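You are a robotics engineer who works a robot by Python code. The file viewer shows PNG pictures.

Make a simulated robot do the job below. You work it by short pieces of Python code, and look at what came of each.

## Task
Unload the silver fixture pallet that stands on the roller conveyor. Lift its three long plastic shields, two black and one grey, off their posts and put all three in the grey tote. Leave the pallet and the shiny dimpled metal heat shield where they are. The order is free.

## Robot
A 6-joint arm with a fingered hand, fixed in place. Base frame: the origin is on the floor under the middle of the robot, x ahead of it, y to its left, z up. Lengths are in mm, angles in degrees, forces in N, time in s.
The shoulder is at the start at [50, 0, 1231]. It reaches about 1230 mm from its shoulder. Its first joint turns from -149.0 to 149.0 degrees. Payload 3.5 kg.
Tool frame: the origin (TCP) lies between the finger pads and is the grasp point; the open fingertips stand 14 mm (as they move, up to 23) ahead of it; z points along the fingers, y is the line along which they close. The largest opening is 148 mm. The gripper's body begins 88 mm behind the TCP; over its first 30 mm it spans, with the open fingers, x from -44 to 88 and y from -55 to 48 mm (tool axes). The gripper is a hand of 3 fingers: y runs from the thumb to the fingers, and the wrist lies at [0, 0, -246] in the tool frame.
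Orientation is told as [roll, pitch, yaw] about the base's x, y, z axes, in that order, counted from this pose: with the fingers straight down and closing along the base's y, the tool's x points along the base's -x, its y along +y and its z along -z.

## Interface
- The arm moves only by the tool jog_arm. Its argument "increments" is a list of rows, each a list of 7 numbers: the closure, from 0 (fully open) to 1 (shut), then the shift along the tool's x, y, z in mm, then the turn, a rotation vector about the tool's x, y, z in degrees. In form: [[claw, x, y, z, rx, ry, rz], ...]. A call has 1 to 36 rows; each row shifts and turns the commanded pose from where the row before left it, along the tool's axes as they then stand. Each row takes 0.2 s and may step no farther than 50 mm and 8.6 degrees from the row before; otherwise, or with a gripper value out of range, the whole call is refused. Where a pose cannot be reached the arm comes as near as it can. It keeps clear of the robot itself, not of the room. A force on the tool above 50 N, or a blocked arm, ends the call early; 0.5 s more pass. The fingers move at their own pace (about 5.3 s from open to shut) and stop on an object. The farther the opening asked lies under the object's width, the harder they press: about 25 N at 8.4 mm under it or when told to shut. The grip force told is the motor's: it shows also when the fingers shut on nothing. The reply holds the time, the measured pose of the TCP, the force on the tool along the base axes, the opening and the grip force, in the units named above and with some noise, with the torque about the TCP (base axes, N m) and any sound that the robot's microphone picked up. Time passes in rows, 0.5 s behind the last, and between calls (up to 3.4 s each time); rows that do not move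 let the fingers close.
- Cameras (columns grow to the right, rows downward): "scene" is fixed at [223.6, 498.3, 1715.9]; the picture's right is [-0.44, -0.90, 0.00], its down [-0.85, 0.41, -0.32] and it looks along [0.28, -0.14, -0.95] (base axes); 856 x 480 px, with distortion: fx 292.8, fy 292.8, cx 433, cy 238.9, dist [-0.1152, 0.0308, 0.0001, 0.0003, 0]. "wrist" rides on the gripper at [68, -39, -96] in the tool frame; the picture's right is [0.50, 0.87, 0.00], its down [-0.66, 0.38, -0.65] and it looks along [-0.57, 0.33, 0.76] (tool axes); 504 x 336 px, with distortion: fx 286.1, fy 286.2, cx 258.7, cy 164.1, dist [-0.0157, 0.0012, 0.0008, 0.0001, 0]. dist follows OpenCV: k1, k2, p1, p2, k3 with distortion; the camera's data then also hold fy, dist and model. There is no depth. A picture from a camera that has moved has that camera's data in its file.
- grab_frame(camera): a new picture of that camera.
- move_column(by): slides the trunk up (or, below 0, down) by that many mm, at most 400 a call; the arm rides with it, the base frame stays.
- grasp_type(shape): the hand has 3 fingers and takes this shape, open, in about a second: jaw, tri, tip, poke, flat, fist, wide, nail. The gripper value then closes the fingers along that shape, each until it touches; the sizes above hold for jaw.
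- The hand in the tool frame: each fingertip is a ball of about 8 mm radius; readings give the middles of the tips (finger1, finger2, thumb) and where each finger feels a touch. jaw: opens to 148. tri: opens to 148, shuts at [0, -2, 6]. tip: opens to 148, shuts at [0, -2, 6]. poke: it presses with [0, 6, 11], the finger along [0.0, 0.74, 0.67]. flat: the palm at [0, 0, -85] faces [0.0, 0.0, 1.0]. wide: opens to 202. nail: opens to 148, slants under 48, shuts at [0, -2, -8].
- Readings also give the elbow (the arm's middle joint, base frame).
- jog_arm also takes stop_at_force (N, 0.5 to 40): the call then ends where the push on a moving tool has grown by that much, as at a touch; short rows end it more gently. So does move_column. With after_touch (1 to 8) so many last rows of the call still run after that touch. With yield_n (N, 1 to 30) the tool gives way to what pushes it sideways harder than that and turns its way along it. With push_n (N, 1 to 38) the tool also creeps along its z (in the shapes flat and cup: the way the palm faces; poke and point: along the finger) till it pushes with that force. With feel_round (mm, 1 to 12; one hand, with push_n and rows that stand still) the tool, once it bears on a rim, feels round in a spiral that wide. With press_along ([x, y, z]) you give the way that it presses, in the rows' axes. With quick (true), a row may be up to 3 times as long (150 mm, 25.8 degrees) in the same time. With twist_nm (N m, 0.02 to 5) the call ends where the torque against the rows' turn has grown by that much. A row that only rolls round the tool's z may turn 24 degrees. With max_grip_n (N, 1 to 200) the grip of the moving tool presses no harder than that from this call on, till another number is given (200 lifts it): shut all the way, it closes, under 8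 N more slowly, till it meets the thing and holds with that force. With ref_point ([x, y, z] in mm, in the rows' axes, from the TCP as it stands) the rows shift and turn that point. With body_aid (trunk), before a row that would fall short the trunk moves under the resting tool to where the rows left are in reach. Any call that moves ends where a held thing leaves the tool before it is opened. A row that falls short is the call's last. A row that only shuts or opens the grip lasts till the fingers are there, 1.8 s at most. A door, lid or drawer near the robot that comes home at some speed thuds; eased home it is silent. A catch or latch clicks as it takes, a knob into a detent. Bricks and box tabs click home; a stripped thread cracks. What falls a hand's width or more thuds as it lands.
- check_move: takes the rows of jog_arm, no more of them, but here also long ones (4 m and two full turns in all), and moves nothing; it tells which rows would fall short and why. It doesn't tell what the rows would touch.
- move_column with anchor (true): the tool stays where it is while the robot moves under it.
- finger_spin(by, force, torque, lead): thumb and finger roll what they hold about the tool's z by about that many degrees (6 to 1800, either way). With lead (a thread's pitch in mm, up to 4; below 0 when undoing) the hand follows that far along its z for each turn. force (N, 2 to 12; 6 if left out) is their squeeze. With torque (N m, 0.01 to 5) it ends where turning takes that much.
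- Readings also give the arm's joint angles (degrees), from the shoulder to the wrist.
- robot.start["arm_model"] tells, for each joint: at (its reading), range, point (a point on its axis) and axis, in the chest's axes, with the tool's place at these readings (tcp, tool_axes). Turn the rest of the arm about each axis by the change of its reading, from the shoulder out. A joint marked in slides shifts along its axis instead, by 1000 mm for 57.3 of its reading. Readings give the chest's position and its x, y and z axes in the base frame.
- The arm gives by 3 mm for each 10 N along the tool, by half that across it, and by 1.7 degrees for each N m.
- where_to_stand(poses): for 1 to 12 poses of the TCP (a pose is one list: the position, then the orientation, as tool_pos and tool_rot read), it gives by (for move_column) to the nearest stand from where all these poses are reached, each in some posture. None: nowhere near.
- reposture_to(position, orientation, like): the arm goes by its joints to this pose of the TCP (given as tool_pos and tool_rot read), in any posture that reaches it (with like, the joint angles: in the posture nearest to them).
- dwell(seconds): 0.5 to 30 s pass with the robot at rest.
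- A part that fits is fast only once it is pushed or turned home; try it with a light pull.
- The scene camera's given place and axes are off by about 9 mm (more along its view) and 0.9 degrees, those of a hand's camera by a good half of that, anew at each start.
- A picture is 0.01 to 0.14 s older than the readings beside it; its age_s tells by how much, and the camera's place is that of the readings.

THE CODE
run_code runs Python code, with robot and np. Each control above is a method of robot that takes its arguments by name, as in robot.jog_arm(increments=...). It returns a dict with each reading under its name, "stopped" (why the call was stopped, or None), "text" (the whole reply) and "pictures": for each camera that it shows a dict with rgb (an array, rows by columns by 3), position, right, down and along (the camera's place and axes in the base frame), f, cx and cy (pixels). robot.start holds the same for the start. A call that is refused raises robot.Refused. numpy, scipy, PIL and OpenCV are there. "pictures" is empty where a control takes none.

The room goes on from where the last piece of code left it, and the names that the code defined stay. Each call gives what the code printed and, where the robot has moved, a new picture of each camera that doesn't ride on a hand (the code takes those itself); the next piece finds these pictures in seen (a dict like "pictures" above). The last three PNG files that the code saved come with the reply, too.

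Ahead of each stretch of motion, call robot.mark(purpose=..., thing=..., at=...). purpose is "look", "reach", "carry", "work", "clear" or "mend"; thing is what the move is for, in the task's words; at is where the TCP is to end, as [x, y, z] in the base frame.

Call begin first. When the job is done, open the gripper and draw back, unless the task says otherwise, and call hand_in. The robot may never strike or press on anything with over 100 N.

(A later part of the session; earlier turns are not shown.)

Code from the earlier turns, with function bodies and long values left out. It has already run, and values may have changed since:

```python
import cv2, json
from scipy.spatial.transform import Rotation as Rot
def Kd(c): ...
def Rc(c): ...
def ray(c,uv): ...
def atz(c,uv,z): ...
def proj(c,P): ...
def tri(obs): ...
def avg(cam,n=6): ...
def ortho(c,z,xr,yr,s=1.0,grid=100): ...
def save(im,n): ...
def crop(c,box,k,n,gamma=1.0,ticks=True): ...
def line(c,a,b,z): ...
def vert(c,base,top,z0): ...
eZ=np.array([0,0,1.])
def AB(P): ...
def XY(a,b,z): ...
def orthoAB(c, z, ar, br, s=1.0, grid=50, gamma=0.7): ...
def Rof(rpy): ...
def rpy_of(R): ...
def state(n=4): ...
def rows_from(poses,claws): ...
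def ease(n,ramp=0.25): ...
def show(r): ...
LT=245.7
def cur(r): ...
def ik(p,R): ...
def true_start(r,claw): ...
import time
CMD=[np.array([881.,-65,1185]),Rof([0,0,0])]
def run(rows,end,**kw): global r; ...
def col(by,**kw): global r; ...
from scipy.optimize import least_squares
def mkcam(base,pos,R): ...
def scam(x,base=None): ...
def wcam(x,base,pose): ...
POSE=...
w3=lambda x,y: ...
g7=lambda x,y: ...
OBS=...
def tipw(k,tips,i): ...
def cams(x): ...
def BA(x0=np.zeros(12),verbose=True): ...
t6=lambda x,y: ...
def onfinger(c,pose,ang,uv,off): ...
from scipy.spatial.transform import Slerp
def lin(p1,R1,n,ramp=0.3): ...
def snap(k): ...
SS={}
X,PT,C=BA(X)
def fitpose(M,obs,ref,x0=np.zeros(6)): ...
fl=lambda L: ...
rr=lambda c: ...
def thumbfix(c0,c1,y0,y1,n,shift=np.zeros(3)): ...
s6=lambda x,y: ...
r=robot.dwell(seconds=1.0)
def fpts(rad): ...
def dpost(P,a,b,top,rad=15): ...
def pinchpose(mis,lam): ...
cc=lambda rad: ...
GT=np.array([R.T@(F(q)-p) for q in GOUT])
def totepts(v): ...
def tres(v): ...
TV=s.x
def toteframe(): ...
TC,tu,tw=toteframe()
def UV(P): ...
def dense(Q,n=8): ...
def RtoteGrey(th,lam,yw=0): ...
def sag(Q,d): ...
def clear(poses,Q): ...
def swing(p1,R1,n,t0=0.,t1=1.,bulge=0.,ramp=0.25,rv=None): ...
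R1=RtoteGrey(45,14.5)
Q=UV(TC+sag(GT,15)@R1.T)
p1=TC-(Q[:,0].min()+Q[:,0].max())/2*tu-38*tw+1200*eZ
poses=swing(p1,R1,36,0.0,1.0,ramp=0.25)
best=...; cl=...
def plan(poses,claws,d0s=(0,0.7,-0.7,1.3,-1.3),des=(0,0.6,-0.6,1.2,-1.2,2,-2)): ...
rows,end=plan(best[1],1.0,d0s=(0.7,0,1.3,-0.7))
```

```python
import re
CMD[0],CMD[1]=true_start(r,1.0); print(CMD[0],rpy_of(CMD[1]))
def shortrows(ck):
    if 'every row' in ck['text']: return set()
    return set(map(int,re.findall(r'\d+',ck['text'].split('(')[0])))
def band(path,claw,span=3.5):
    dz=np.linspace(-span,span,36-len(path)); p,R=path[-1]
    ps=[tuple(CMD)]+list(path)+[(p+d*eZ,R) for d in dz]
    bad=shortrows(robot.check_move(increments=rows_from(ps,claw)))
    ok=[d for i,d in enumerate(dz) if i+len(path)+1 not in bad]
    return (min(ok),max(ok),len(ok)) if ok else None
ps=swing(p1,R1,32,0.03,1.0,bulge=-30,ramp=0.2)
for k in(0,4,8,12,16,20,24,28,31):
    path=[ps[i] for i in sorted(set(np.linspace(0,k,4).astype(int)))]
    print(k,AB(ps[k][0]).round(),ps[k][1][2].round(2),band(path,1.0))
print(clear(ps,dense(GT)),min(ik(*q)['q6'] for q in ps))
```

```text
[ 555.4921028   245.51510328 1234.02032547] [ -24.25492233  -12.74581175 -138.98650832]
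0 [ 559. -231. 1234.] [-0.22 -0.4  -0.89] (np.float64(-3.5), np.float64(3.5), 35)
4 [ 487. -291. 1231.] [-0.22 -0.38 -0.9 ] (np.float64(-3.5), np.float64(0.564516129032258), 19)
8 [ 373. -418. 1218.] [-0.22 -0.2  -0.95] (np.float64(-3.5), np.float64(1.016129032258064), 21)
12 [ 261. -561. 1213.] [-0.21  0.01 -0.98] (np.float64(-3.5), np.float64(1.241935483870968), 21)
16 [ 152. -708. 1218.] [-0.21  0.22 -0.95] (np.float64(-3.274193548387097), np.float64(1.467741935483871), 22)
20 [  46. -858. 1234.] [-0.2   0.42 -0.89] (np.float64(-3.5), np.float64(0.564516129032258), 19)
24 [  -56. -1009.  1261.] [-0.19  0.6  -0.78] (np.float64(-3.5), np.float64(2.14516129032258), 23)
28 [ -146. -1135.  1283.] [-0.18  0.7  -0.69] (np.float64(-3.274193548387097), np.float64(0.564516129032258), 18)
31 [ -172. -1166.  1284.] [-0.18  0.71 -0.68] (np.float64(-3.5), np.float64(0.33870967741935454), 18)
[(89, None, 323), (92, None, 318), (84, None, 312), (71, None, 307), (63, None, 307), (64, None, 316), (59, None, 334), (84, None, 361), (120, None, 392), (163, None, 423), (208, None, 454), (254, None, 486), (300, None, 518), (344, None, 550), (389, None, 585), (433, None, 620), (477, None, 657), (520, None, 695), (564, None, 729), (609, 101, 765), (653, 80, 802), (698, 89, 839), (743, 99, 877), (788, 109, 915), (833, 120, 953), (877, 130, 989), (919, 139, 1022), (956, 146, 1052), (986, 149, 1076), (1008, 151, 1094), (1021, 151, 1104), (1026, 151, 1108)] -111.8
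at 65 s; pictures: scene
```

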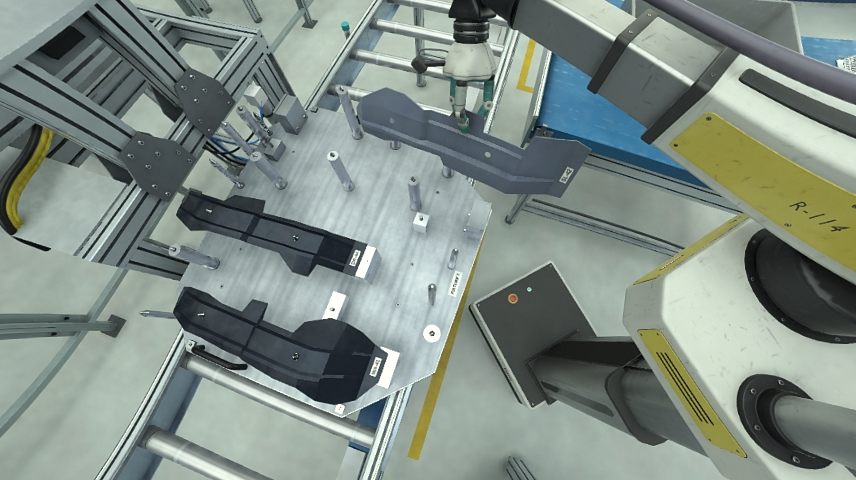

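```python
def band(path,claw,lo=-5,hi=3):
    n=36-len(path); dz=np.linspace(lo,hi,n); p,R=path[-1]
    er=np.r_[p[:2]-[50,0],0];er/=np.linalg.norm(er);et=np.cross(eZ,er)
    an=np.linspace(0,2*np.pi,n+2)[1:-1]
    ps=[tuple(CMD)]+list(path)+[(p+d*eZ+60*((np.cos(a)-1)*er+np.sin(a)*et),R) for d,a in zip(dz,an)]
    bad=shortrows(robot.check_move(increments=rows_from(ps,claw)))
    ok=[float(d) for i,d in enumerate(dz) if i+len(path)+1 not in bad]
    return (round(min(ok),1),round(max(ok),1),''.join('.' if i+len(path)+1 in bad else '#' for i in range(n))) if ok else None
for k in(0,4,8,12,16,20,24,28,31):
    path=[ps[i] for i in sorted(set(np.linspace(0,k,4).astype(int)))]
    print(k,AB(ps[k][0]).round(),ps[k][1][2].round(2),band(path,1.0))
print(ik(*CMD))
```

```text
0 [ 559. -231. 1234.] [-0.22 -0.4  -0.89] (-4.8, 2.8, '.#########.########.##############.')
4 [ 487. -291. 1231.] [-0.22 -0.38 -0.9 ] (-4.5, -0.4, '..#################.............')
8 [ 373. -418. 1218.] [-0.22 -0.2  -0.95] (-4.5, -0.1, '..##############...#............')
12 [ 261. -561. 1213.] [-0.21  0.01 -0.98] (-4.7, 0.4, '.#################...#..........')
16 [ 152. -708. 1218.] [-0.21  0.22 -0.95] (-5.0, -0.4, '###################.............')
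20 [  46. -858. 1234.] [-0.2   0.42 -0.89] (-5.0, -0.4, '###################.............')
24 [  -56. -1009.  1261.] [-0.19  0.6  -0.78] (-5.0, 2.5, '######################...#..##..')
28 [ -146. -1135.  1283.] [-0.18  0.7  -0.69] (-5.0, 2.0, '#####################.######....')
31 [ -172. -1166.  1284.] [-0.18  0.71 -0.68] (-5.0, 1.7, '###########################.....')
{'q1': np.float64(-18.3), 'rad': np.float64(641.6), 'wz': np.float64(1452.5), 'q5': np.float64(18.7), 'q6': np.float64(-110.1), 'q7': np.float64(73.4)}
at 65 s; pictures: scene
```

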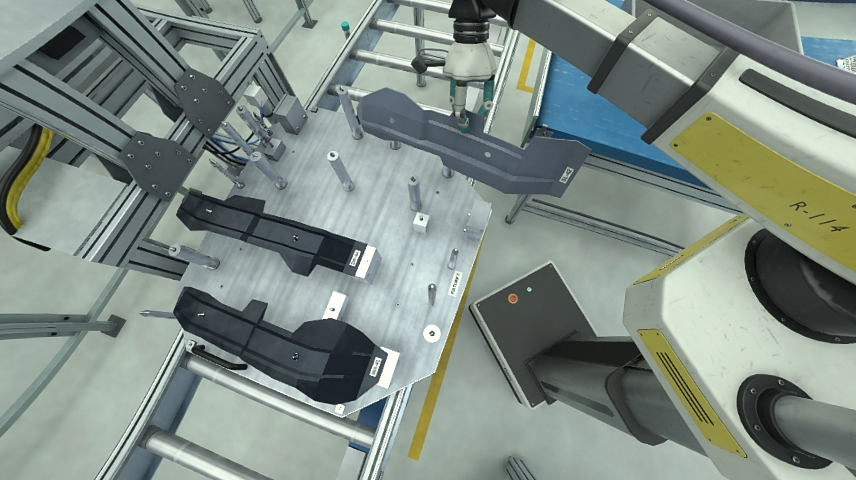

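```python
def bandc(path,claw,span=6):
    b=band(path,claw,-span,span)
    if not b: return None
    s=b[2]; runs=[(m.end()-m.start(),m.start(),m.end()-1) for m in re.finditer('#+',s)]; L,i,j=max(runs)
    dz=np.linspace(-span,span,len(s)); return (dz[i]+dz[j])/2,dz[j]-dz[i]
def plan(poses,claws):
    c=claws if np.isscalar(claws) else claws[-1]
    # probe with the hand vertical at the wrist's place: there the band is clean
    def probe(p,R):
        w=p-LT*R[:,2]; Rv=Rof([0,0,rpy_of(R)[2]]); return bandc([(w+LT*Rv[:,2],Rv)],c)
    b0=probe(*poses[0]); b1=probe(*poses[-1]); print('band',np.round(b0,1),np.round(b1,1))
    P=np.array([CMD[0]]+[p for p,R in poses]); s=np.cumsum(np.linalg.norm(np.diff(P,axis=0),axis=1)); s=s/max(s[-1],1e-6)
    ps=[tuple(CMD)]+[(p+(b0[0]*(1-t)+b1[0]*t)*eZ,R) for (p,R),t in zip(poses,s)]
    rows=rows_from(ps,claws); ck=robot.check_move(increments=rows)
    if 'every row' in ck['text']:
        print('rows',len(rows),'max step',np.linalg.norm(np.array(rows)[:,1:4],axis=1).max().round(1),np.linalg.norm(np.array(rows)[:,4:],axis=1).max().round(1)); return rows,ps[-1]
    print(ck['text']); return None,None
def run(rows,end,**kw):
    global r
    r=robot.jog_arm(increments=rows,**kw); CMD[0],CMD[1]=end[0].copy(),end[1].copy(); print(r['text'])
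    ok=not(r['stopped'] or 'out of reach' in r['text'])
    if not ok: CMD[0],CMD[1]=true_start(r,rows[-1][0])
    return ok
rows,end=plan(ps,1.0)
if rows:
    run(rows,end); print(CMD[0])
    snap('W19'); POSE['W19']=cur(r); crop(SS['W19'],(560,0,856,170),5,'s.png',1.0)
```

```text
band [-3.   2.5] [-3.7  4.6]
would fall short: row 16, 20, 22, 24, 26, 27, 28, 29, 31 (row 16: the arm can't take that pose from this posture; short by 11.0 mm and 1.0 degrees; no clear posture reaches the last pose from here; with body_aid the robot looks for a place from which the rows are in reach)
fingertips at the last pose, as now bent (base frame): [[725.0, -934.0, 1277.0], [717.0, -941.0, 1278.0], [714.0, -932.0, 1268.0]]
at 65 s; pictures: scene
```

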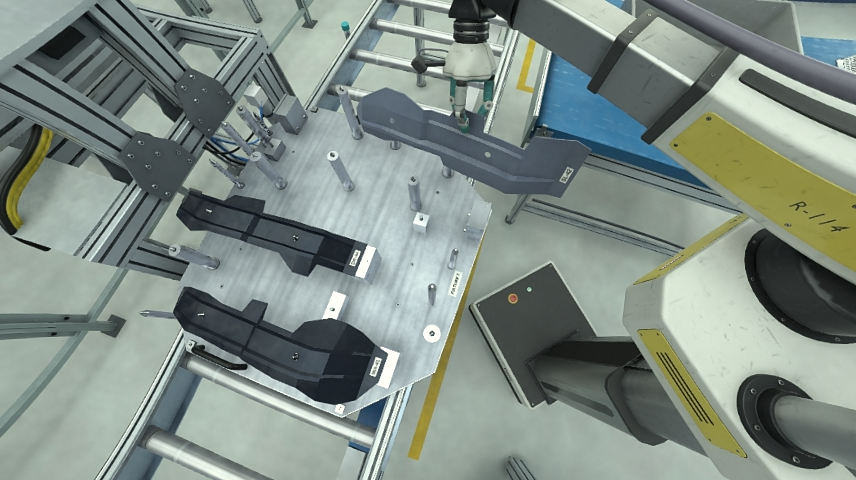

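```python
def scan(poses,claws,dzs):
    M=[]
    for d in dzs:
        bad=shortrows(robot.check_move(increments=rows_from([tuple(CMD)]+[(p+d*eZ,R) for p,R in poses],claws)))
        M.append([i+1 not in bad for i in range(len(poses))])
    return np.array(M)
t0=time.time()
dzs=np.arange(-5.5,0.6,0.25); M=scan(ps,1.0,dzs)
for d,m in zip(dzs,M): print('%5.2f'%d,''.join('#' if x else '.' for x in m))
print(time.time()-t0)
```

```text
-5.50 .############.##.#..#..........#
-5.25 .############.##.#..#..........#
-5.00 .############.##.#..#..........#
-4.75 .############.##.#..#..........#
-4.50 .############.##.#..#..........#
-4.25 .############.##.#..#..........#
-4.00 .############.##.#..#..........#
-3.75 ####.##########.##..#.#.#....#.#
-3.50 ####.########.##.#..#..........#
-3.25 ####.########.##.#..#..........#
-3.00 ###############.##..#...#......#
-2.75 ###############.#.#.#...#......#
-2.50 ###############.#.#.#...#......#
-2.25 #############.#####.###.##..#.##
-2.00 #############.#####.###.##..#.##
-1.75 #############.####..#.#.#....#.#
-1.50 #############.###.#.#..........#
-1.25 #############.###.#.#..........#
-1.00 #############.##.#..#..........#
-0.75 #############.##.#..#..........#
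-0.50 ############.##############.####
-0.25 ############.######.#.#.#......#
 0.00 ############.####.#.#...#......#
 0.25 ############.###.#..#..........#
 0.50 ###########.###.##..#.#.#....#.#
15.041541337966919
at 65 s; pictures: scene
```

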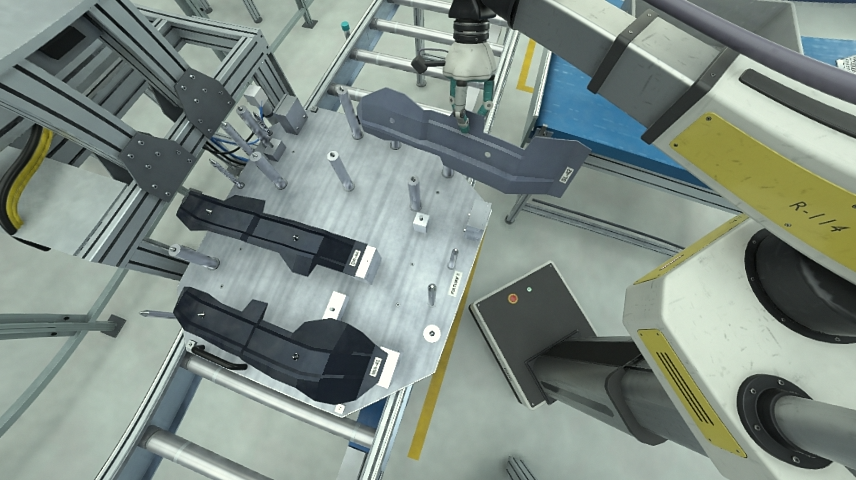

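```python
def pr(name,poses,dzs=(-4,-3,-2.5,-2,-1)):
    print(name)
    for d,m in zip(dzs,scan(poses,1.0,dzs)): print('%5.2f'%d,''.join('#' if x else '.' for x in m))
fine=swing(p1,R1,400,0.03,1.0,bulge=-30,ramp=0.0001)
P=np.array([q[0] for q in fine]); sarc=np.r_[0,np.cumsum(np.linalg.norm(np.diff(P,axis=0),axis=1))]; print(sarc[-1])
at=lambda ss:[fine[min(np.searchsorted(sarc,x),399)] for x in ss]
pr('18mm',at(np.arange(1,37)*18))
pr('28mm',at(np.arange(1,37)*28))
pr('33mm',at(np.arange(1,37)*33))
pr('48mm',at(np.arange(1,26)*48))
pr('skip,18',at(600+np.arange(0,34)*18))
pr('skip,48',at(600+np.arange(0,13)*48))
pr('5mm',at(np.arange(1,37)*5))
```

```text
1197.437157925679
18mm
-4.00 .##############.######.#######.#####
-3.00 ####################################
-2.50 ####################################
-2.00 ####################################
-1.00 ###############.#####.########.#####
28mm
-4.00 ####.######################.########
-3.00 ####################################
-2.50 ###############.###.#######.####.###
-2.00 ###############.###.######..##.#.##.
-1.00 #############.#####.#######.###..##.
33mm
-4.00 ####.##############.###.##..#..#....
-3.00 ####################################
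-2.50 ###############.###.######..##.#....
-2.00 ###############.###.##.##....#......
-1.00 #############.#####.##.##....#......
48mm
-4.00 #....#.##################
-3.00 #########################
-2.50 ############.#######..###
-2.00 ###########.....####..###
-1.00 ###########.....#.#....##
skip,18
-4.00 .#################################
-3.00 .#################################
-2.50 .#################################
-2.00 .#################################
-1.00 .......#.###...###################
skip,48
-4.00 .############
-3.00 .############
-2.50 .##.######..#
-2.00 ..#..#####..#
-1.00 ......#.#....
5mm
-4.00 .##############.####################
-3.00 ####################################
-2.50 ####################################
-2.00 ####################################
-1.00 ###############.####################
at 65 s; pictures: scene
```

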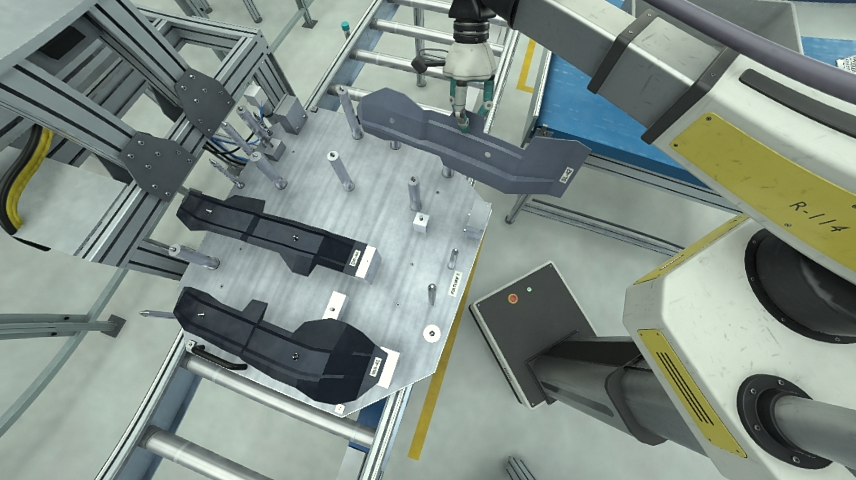

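```python
dzs=np.arange(-3.8,-1.5,0.2)
pr('18mm',at(np.arange(1,37)*18),dzs)
pr('33mm',at(np.arange(1,37)*33),dzs)
pr('eased',ps,np.arange(-3.3,-2.6,0.1))
pr('eased skip1',ps[1:],np.arange(-3.3,-2.6,0.1))
```

```text
18mm
-3.80 ####.##########.###########.########
-3.60 ####################################
-3.40 ####################################
-3.20 ####################################
-3.00 ####################################
-2.80 ####################################
-2.60 ####################################
-2.40 ####################################
-2.20 ####################################
-2.00 ####################################
-1.80 ###############.###########.########
-1.60 ###############.###########.########
33mm
-3.80 ####.##############.###.##..#..#....
-3.60 ####.##############.###.##..#..#....
-3.40 ####.##########.###.##.##.#.#.......
-3.20 ####.##########.###.##.##...#.......
-3.00 ####################################
-2.80 ###############.###.######..##.#....
-2.60 ###############.###.######..##.#....
-2.40 ###############.###.##.##....#......
-2.20 ###############.###.##.##....#......
-2.00 ###############.###.##.##....#......
-1.80 ###############.##..#.#.#...........
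-1.60 #############.#####.#######.##.#.#.#
eased
-3.30 ####.########.##.#..#..........#
-3.20 ####.########.##.#..#..........#
-3.10 ###############.##..#...#......#
-3.00 ###############.##..#...#......#
-2.90 ###############.#.#.#...#......#
-2.80 ###############.#.#.#...#......#
-2.70 ###############.#.#.#...#......#
eased skip1
-3.30 ####.########.###.#.#...#....#.
-3.20 ####.########.###.#.#...#....#.
-3.10 ####.########.###.#.#...#....#.
-3.00 ###############.##..#.#......#.
-2.90 ###############.#.#.#...#....#.
-2.80 ###############.#.#.#...#....#.
-2.70 ###############.#.#.#...#....#.
at 65 s; pictures: scene
```

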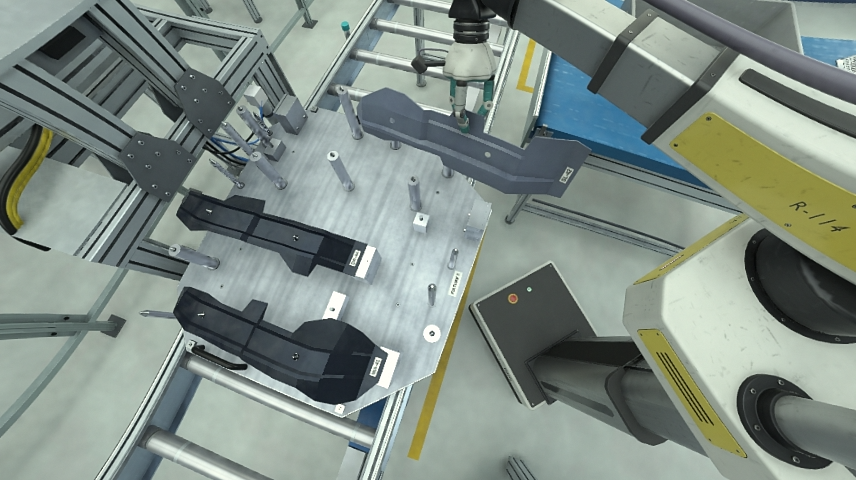

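```python
def plan(poses,claws,guess=0.,span=3.0):
    ok=lambda d: not shortrows(robot.check_move(increments=rows_from([tuple(CMD)]+[(p+d*eZ,R) for p,R in poses],claws)))
    cand=guess+np.array(sorted(np.arange(-span,span+.01,0.5),key=abs)); d0=next((d for d in cand if ok(d)),None)
    if d0 is None:
        print(robot.check_move(increments=rows_from([tuple(CMD)]+list(poses),claws))['text']); return None,None
    lo=hi=d0
    while lo>d0-5 and ok(lo-0.4): lo-=0.4
    while hi<d0+5 and ok(hi+0.4): hi+=0.4
    d=(lo+hi)/2
    if not ok(d): d=d0
    ps_=[tuple(CMD)]+[(p+d*eZ,R) for p,R in poses]; rows=rows_from(ps_,claws)
    print('trim %.1f (%.1f..%.1f)'%(d,lo,hi),'rows',len(rows),'max step',np.linalg.norm(np.array(rows)[:,1:4],axis=1).max().round(1),np.linalg.norm(np.array(rows)[:,4:],axis=1).max().round(1))
    return rows,ps_[-1]
def resample(fine,step=19.0,rstep=5.0,nr=3):
    fine=[tuple(CMD)]+list(fine)
    P=np.array([q[0] for q in fine]); Rs=Rot.from_matrix([q[1] for q in fine])
    ds=np.maximum(np.linalg.norm(np.diff(P,axis=0),axis=1)/step,np.degrees((Rs[:-1].inv()*Rs[1:]).magnitude())/rstep)+1e-9
    s=np.r_[0,np.cumsum(ds)]; sl=Slerp(s,Rs)
    k=int(np.ceil(s[-1]/33.5)); out=[]
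    for j in range(k):
        n=int(np.ceil(s[-1]/k+0.75*nr)); ss=np.minimum((j+ease(n,min(0.5,nr/n))[1:])*s[-1]/k,s[-1])
        out.append([(np.array([np.interp(x,s,P[:,i]) for i in range(3)]),sl(x).as_matrix()) for x in ss])
    return out
def follow(fine,claw,guess=0.,**kw):
    off=0.
    for seg in resample(fine):
        seg2=[(p+off*eZ,R) for p,R in seg]
        rows,end=plan(seg2,claw,guess); guess=0.
        if not rows or not run(rows,end,**kw): return False
        off=end[0][2]-seg[-1][0][2]
    return True
print(follow(fine,1.0,guess=-2.8)); print(CMD[0])
snap('W19'); POSE['W19']=cur(r); crop(SS['W19'],(560,0,856,170),5,'s.png',1.0)
```

```text
trim -2.8 (-3.6..-2.0) rows 34 max step 18.8 1.3
time_s: 72.2
tool_pos: [609.8, -349.1, 1213.3]
tool_rot: [10.4, -12.0, -141.2]
wrist_force: [0.0, 0.4, -2.8]
ft_torque: [0.02, 0.01, -0.01]
opening: 5.9
gripper_force: 22.8
shape: wide
fingertips: [[5.4, 1.7, 4.5], [-5.4, 2.2, 5.7], [0.3, -10.5, 5.7]]
touch: [-, -, [0.6, -5.9, 4.2]]
joint angles: [26.3, 0.0, 4.5, 6.8, -15.2, -85.5, 24.4]
elbow: [531.1, -239.3, 1449.2]
joints allow a turn about the tool's z of: [140.0, -190.0]
trunk travel left (down, up): [-965.0, 5.0]
chest position: [0.5, -0.1, 1450.9]
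chest axes: [[1.0, 0.0, -0.0001], [0.0, 1.0, 0.0001], [0.0001, -0.0001, 1.0]]
trim 1.2 (0.0..2.4) rows 34 max step 18.8 1.3
time_s: 79.5
tool_pos: [719.3, -935.1, 1279.7]
tool_rot: [46.0, -10.1, -142.1]
wrist_force: [-0.5, 0.0, -2.2]
ft_torque: [0.04, 0.0, -0.04]
opening: 5.9
gripper_force: 23.0
shape: wide
fingertips: [[5.4, 1.7, 4.5], [-5.4, 2.2, 5.7], [0.3, -10.5, 5.7]]
touch: [-, -, [0.4, -6.1, 6.4]]
joint angles: [53.0, 0.0, 14.5, 15.9, -9.2, -43.9, -1.3]
elbow: [575.8, -698.4, 1451.5]
joints allow a turn about the tool's z of: [0.0, 0.0]
trunk travel left (down, up): [-965.0, 5.0]
chest position: [1.0, 0.5, 1448.5]
chest axes: [[1.0, 0.0, -0.0001], [0.0, 1.0, 0.0003], [0.0001, -0.0003, 1.0]]
True
[ 718.92459662 -933.88785518 1282.7093743 ]
at 79 s; pictures: scene, w.png, s.png
```

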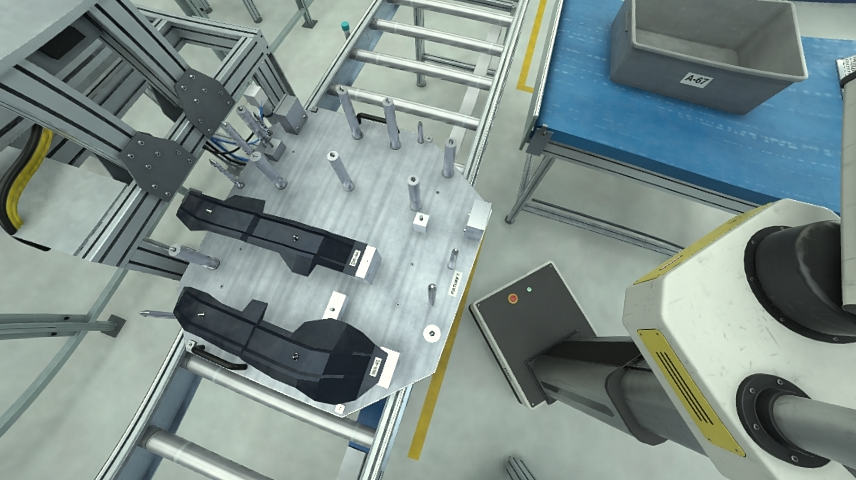

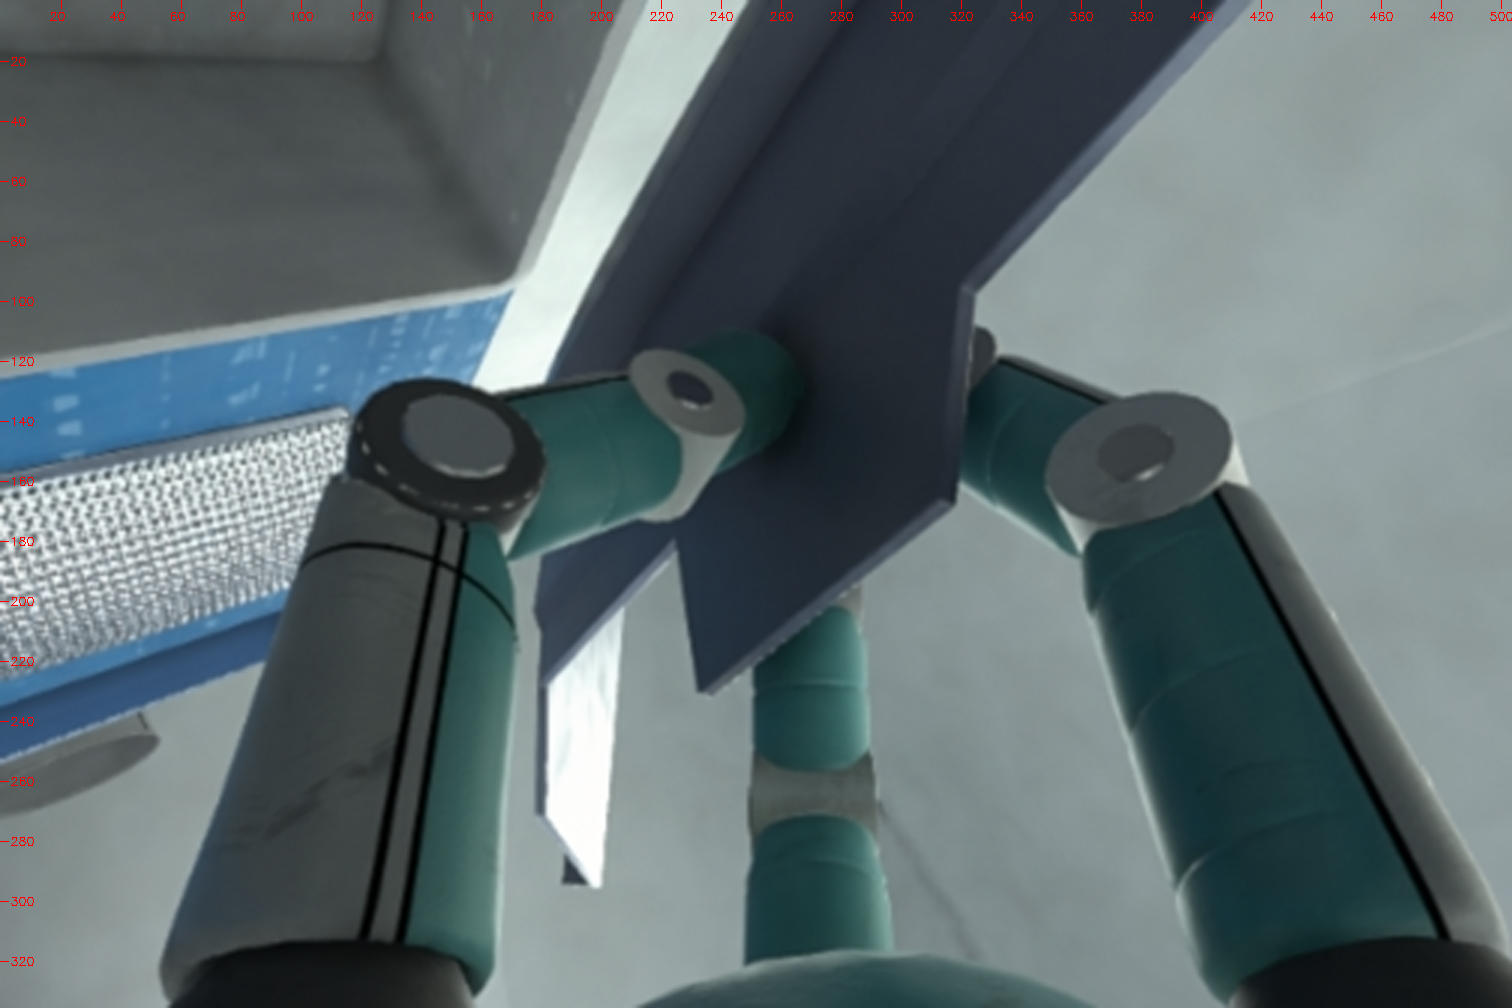

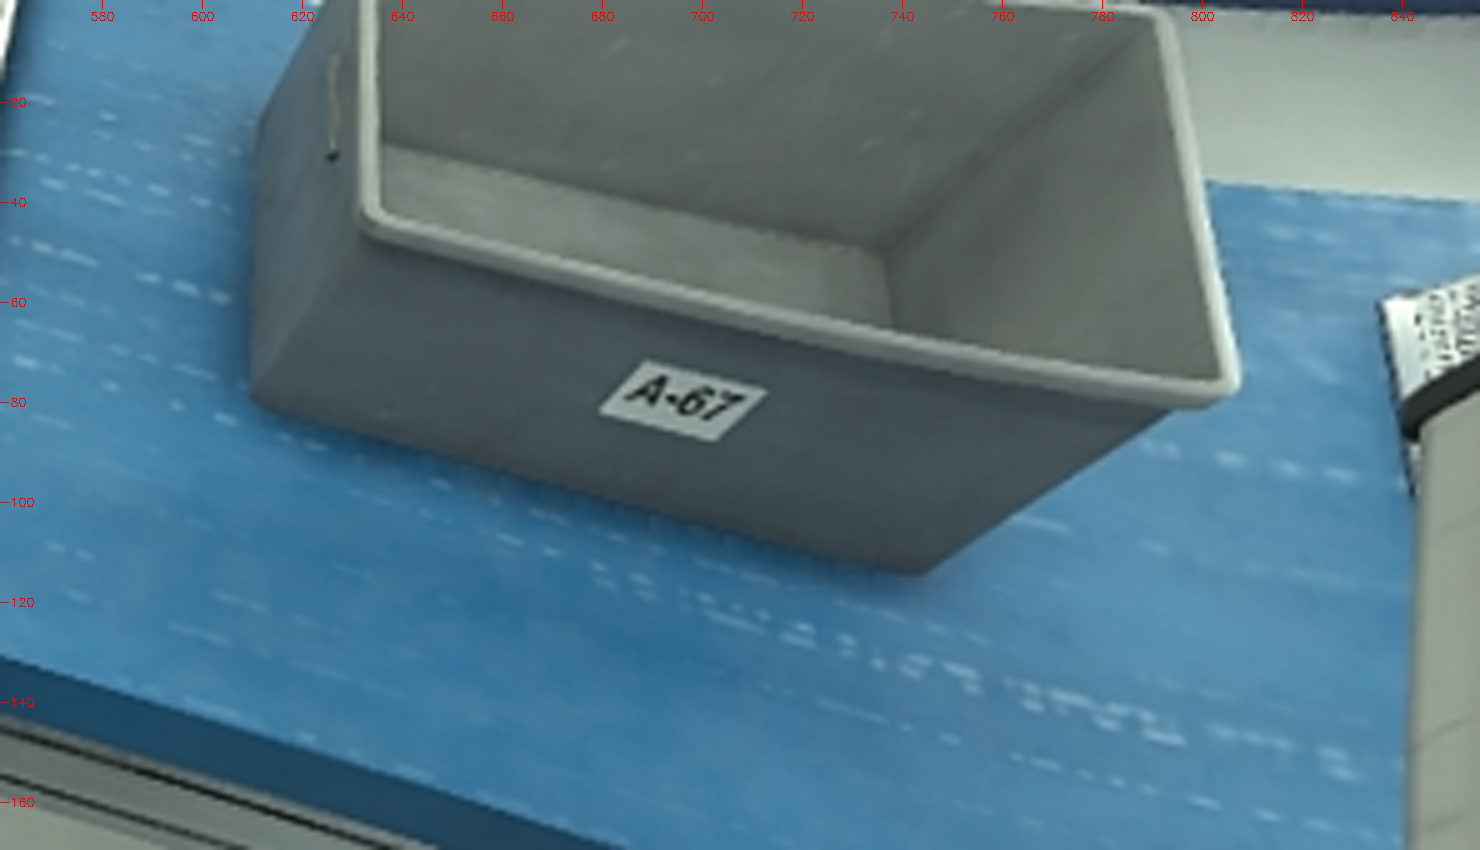

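```python
OBS['tote_rim2']=[('W19',w3(513,279)),('S',t6(1207,18))]
OBS['tote_floor2']=[('W19',w3(381,60)),('S',t6(886,302))]
X,PT,C=BA(X,verbose=False); SC=C['S']
for n in('tote_rim2','tote_floor2','tote_c'): print(n,AB(PT[n]).round(1),[(proj(C[k],PT[n])[0]-uv).round(1).tolist() for k,uv in OBS[n]])
print([AB(q).round() for q in totepts(TV)[0]],[AB(q).round() for q in totepts(TV)[1]])
W=C['W19'];p,R=POSE['W19']
names=('g_end-','g_spike','g_bend-','g_tabroot_near','g_tab_near','g_tab_far','g_tabroot_far')
M={n:p+R@GT[i] for i,n in enumerate(names)}
obs=[('g_tab_near',W,w3(697,690),3),('g_tabroot_near',W,w3(675,538),3),('g_tab_far',W,w3(947,500),3),('g_tabroot_far',W,w3(962,288),4),('g_bend-',W,w3(540,680),3),('g_spike',W,w3(536,812),4),('g_end-',W,w3(562,883),4)]
F2=fitpose(M,obs,p)
GT2=np.array([R.T@(F2(p+R@q)-p) for q in GT]); print(np.c_[UV(p+GT2@R.T),UV(p+sag(GT,17)@R.T)].round())
```

```text
x [  6.32 -10.6  -12.76  -0.45   0.12  -1.13  -1.75  -4.02  -6.09   0.06
  -0.25   0.24] sd [2.4  1.53 3.74 0.13 0.18 0.14 0.89 1.02 1.23 0.13 0.14 0.15]
tote_rim2 [ -433.4 -1320.5  1050.4] [[0.0, 0.0], [-0.0, -0.0]]
tote_floor2 [ -434.3 -1319.6   887.8] [[-0.1, 0.3], [-0.1, -0.1]]
tote_c [ 107.5 -937.5  881.3] [[0.3, 0.2], [0.0, 0.1]]
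[array([ 107., -930., 1048.]), array([-454., -950., 1048.]), array([ -441., -1325.,  1048.]), array([  120., -1305.,  1048.])] [array([ 106., -934.,  882.]), array([-453., -953.,  882.]), array([ -440., -1322.,   882.]), array([  119., -1302.,   882.])]
shift [ 1.1 -0.7 -0.4] rot(a,b,z) [16.7 -2.  -1.1] res [ 0.4  0.6  0.1  0.3 -1.1 -1.1  1.2  0.5 -0.6 -0.3  0.3  0.6  0.  -0.7]
[[-250.  -55. 1323. -252.  -48. 1323.]
 [-142.  -22. 1304. -142.  -19. 1304.]
 [-130.  -33. 1273. -131.  -30. 1273.]
 [ -45.  -34. 1276.  -46.  -34. 1276.]
 [ -35.  -17. 1302.  -36.  -17. 1303.]
 [  22.  -21. 1299.   21.  -24. 1299.]
 [  31.  -36. 1282.   30.  -39. 1282.]
 [  72.  -33. 1274.   70.  -37. 1275.]
 [  83.  -27. 1271.   82.  -31. 1271.]
 [ 121.  -23. 1284.  120.  -29. 1285.]
 [ 174.  -26. 1284.  173.  -33. 1285.]
 [ 237.  -57. 1261.  235.  -66. 1262.]
 [ 262.  -99. 1216.  259. -110. 1217.]
 [ 262. -108. 1208.  259. -118. 1208.]
 [ 240. -111. 1196.  236. -121. 1197.]
 [ 174.  -96. 1183.  170. -103. 1184.]
 [ 128.  -77. 1195.  126.  -83. 1196.]
 [  30.  -75. 1197.   27.  -78. 1197.]
 [  18.  -91. 1182.   15.  -94. 1182.]
 [-134.  -91. 1175. -137.  -89. 1175.]
 [-255. -133. 1212. -259. -126. 1213.]]
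at 79 s; pictures: none, as the robot has not moved
```

```python
ZB=884
s=least_squares(tres,TV);TV=s.x;print(TV.round(1),s.fun.round(1)); TC,tu,tw=toteframe()
def overlay(k,Qs,name='s.png',box=(590,0,830,130),z=6):
    im=cv2.resize(SS[k]['rgb'][box[1]:box[3],box[0]:box[2]],None,fx=z,fy=z,interpolation=cv2.INTER_CUBIC)
    im=(255*(im/255.)**0.8).astype(np.uint8)
    for Q in Qs:
        for u in (proj(SC,Q)-box[:2]+.5)*z: cv2.circle(im,(int(u[0]),int(u[1])),2,(255,0,0),-1)
    save(im,name)
col(-118)
snap('W20'); POSE['W20']=cur(r); p,R=cur(r); overlay('W20',[p+GT2@R.T]+list(totepts(TV)))
print(UV(p+GT2@R.T).min(0),UV(p+GT2@R.T).max(0))
```

```text
[ -162.  -1123.7     2.2   559.    372.5  1049.5   556.8   366.4] [ 0.1 -0.8 -0.2  0.5 -0.1  0.4  0.4  0.2  1.4 -0.1 -1.3  1.1  0.1 -0.7
  0.3  0.7]
time_s: 81.4
tool_pos: [720.3, -934.6, 1161.1]
tool_rot: [45.8, -10.1, -142.1]
wrist_force: [0.2, 0.6, -2.9]
ft_torque: [0.06, 0.02, -0.03]
opening: 6.0
gripper_force: 22.8
shape: wide
fingertips: [[5.4, 1.7, 4.5], [-5.4, 2.2, 5.7], [0.3, -10.5, 5.7]]
touch: [-, -, [0.3, -5.7, 6.4]]
joint angles: [53.0, 0.0, 14.6, 15.8, -9.2, -44.0, -1.3]
elbow: [573.0, -695.6, 1329.1]
trunk travel left (down, up): [-847.0, 123.0]
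chest position: [-0.5, 0.0, 1331.0]
chest axes: [[1.0, 0.0, -0.0002], [0.0, 1.0, 0.0004], [0.0002, -0.0004, 1.0]]
[-259.23295723 -136.04994252 1056.05595949] [ 258.26141828  -21.35601846 1204.06372077]
at 81 s; pictures: scene, w.png, s.png
```

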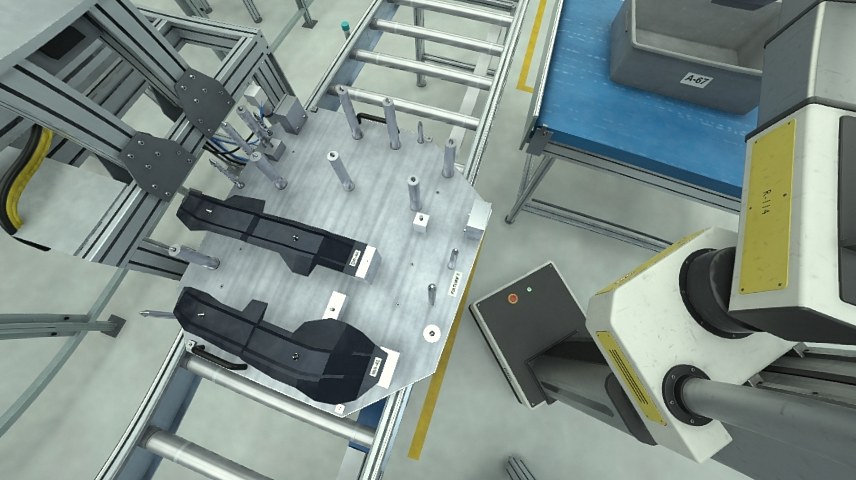

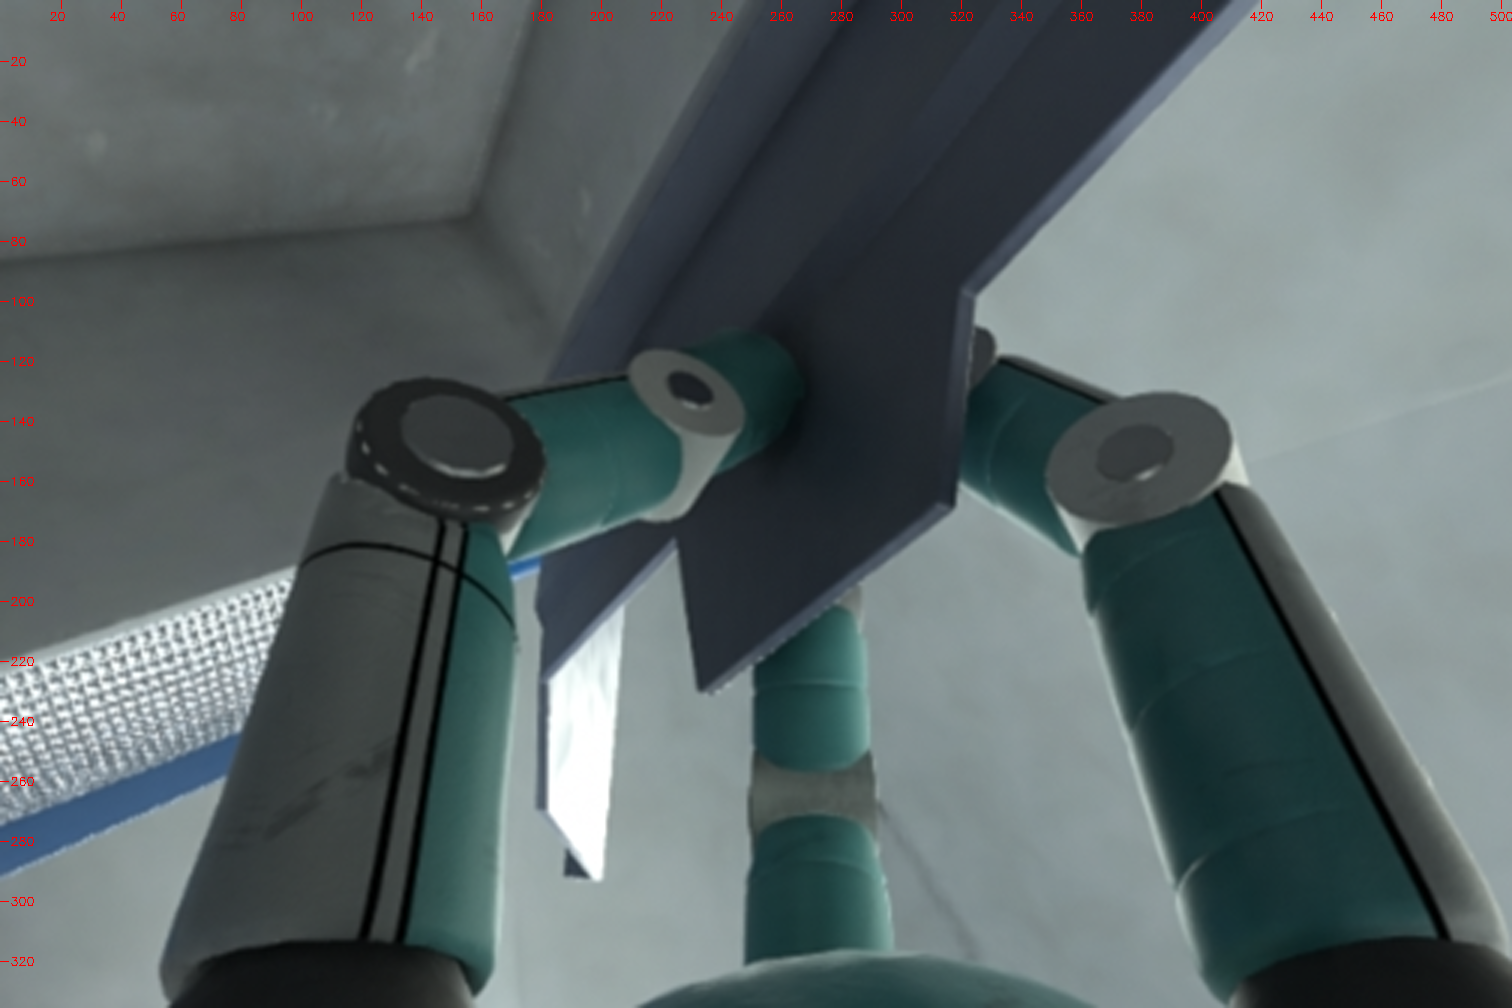

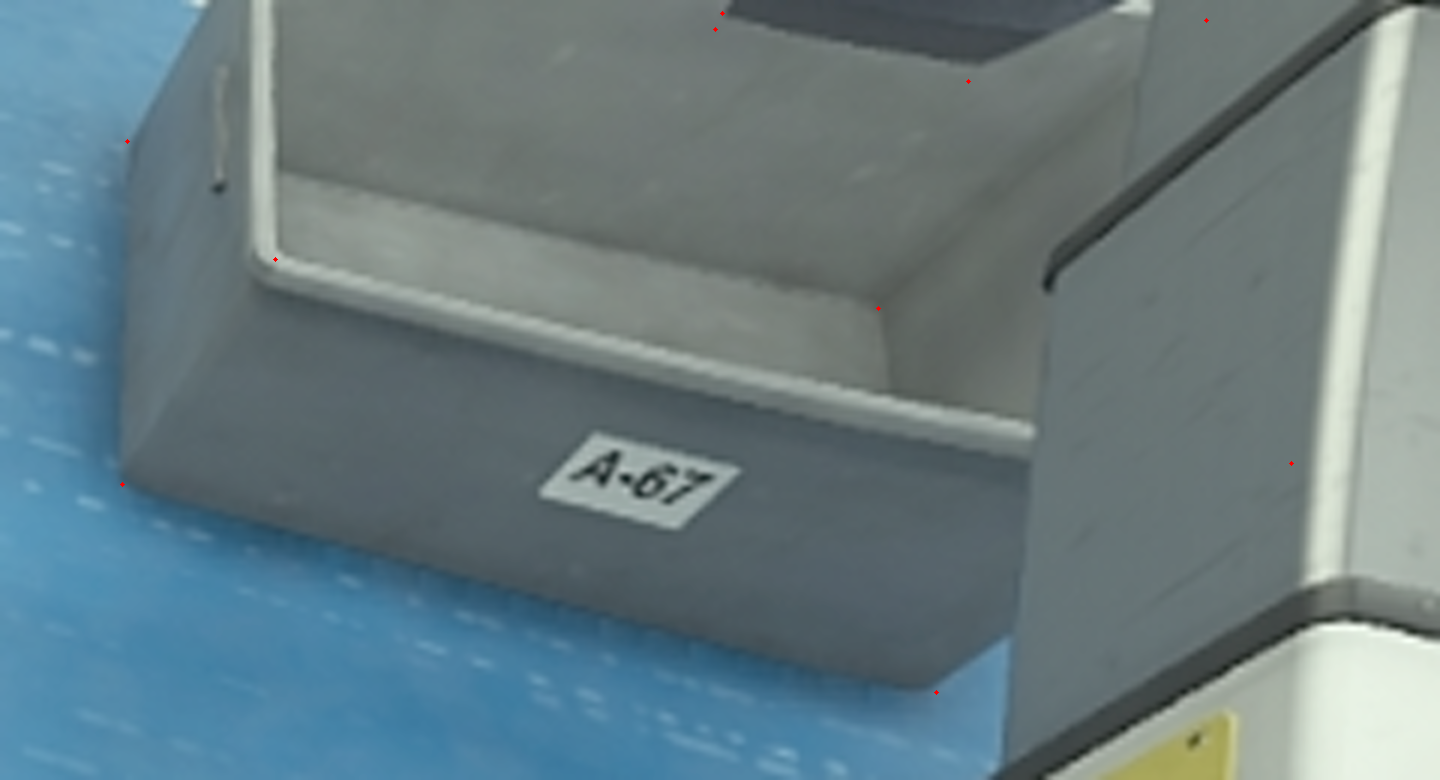

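```python
col(-183,stop_at_force=2.5)
if r['stopped']: CMD[0],CMD[1]=true_start(r,1.0)
snap('W21'); POSE['W21']=cur(r); p,R=cur(r); overlay('W21',[p+GT2@R.T])
print(UV(p+GT2@R.T).min(0),UV(p+GT2@R.T).max(0))
```

```text
time_s: 93.5
tool_pos: [719.6, -934.7, 980.0]
tool_rot: [45.8, -10.1, -142.2]
wrist_force: [-0.1, 0.7, -1.3]
ft_torque: [0.02, 0.02, -0.01]
opening: 6.0
gripper_force: 23.2
shape: wide
fingertips: [[5.4, 1.7, 4.5], [-5.4, 2.2, 5.7], [0.6, -10.6, 4.0]]
touch: [-, -, [-0.1, -5.8, 4.8]]
joint angles: [53.0, 0.0, 14.7, 15.8, -9.2, -43.9, -1.3]
elbow: [574.6, -694.5, 1147.3]
trunk travel left (down, up): [-664.0, 306.0]
chest position: [0.4, -0.4, 1148.2]
chest axes: [[1.0, 0.0, -0.0001], [0.0, 1.0, 0.0002], [0.0001, -0.0002, 1.0]]
[-259.9359893  -135.1627301   874.95595949] [ 257.59840571  -20.85356252 1022.96372077]
at 93 s; pictures: scene, w.png, s.png
```

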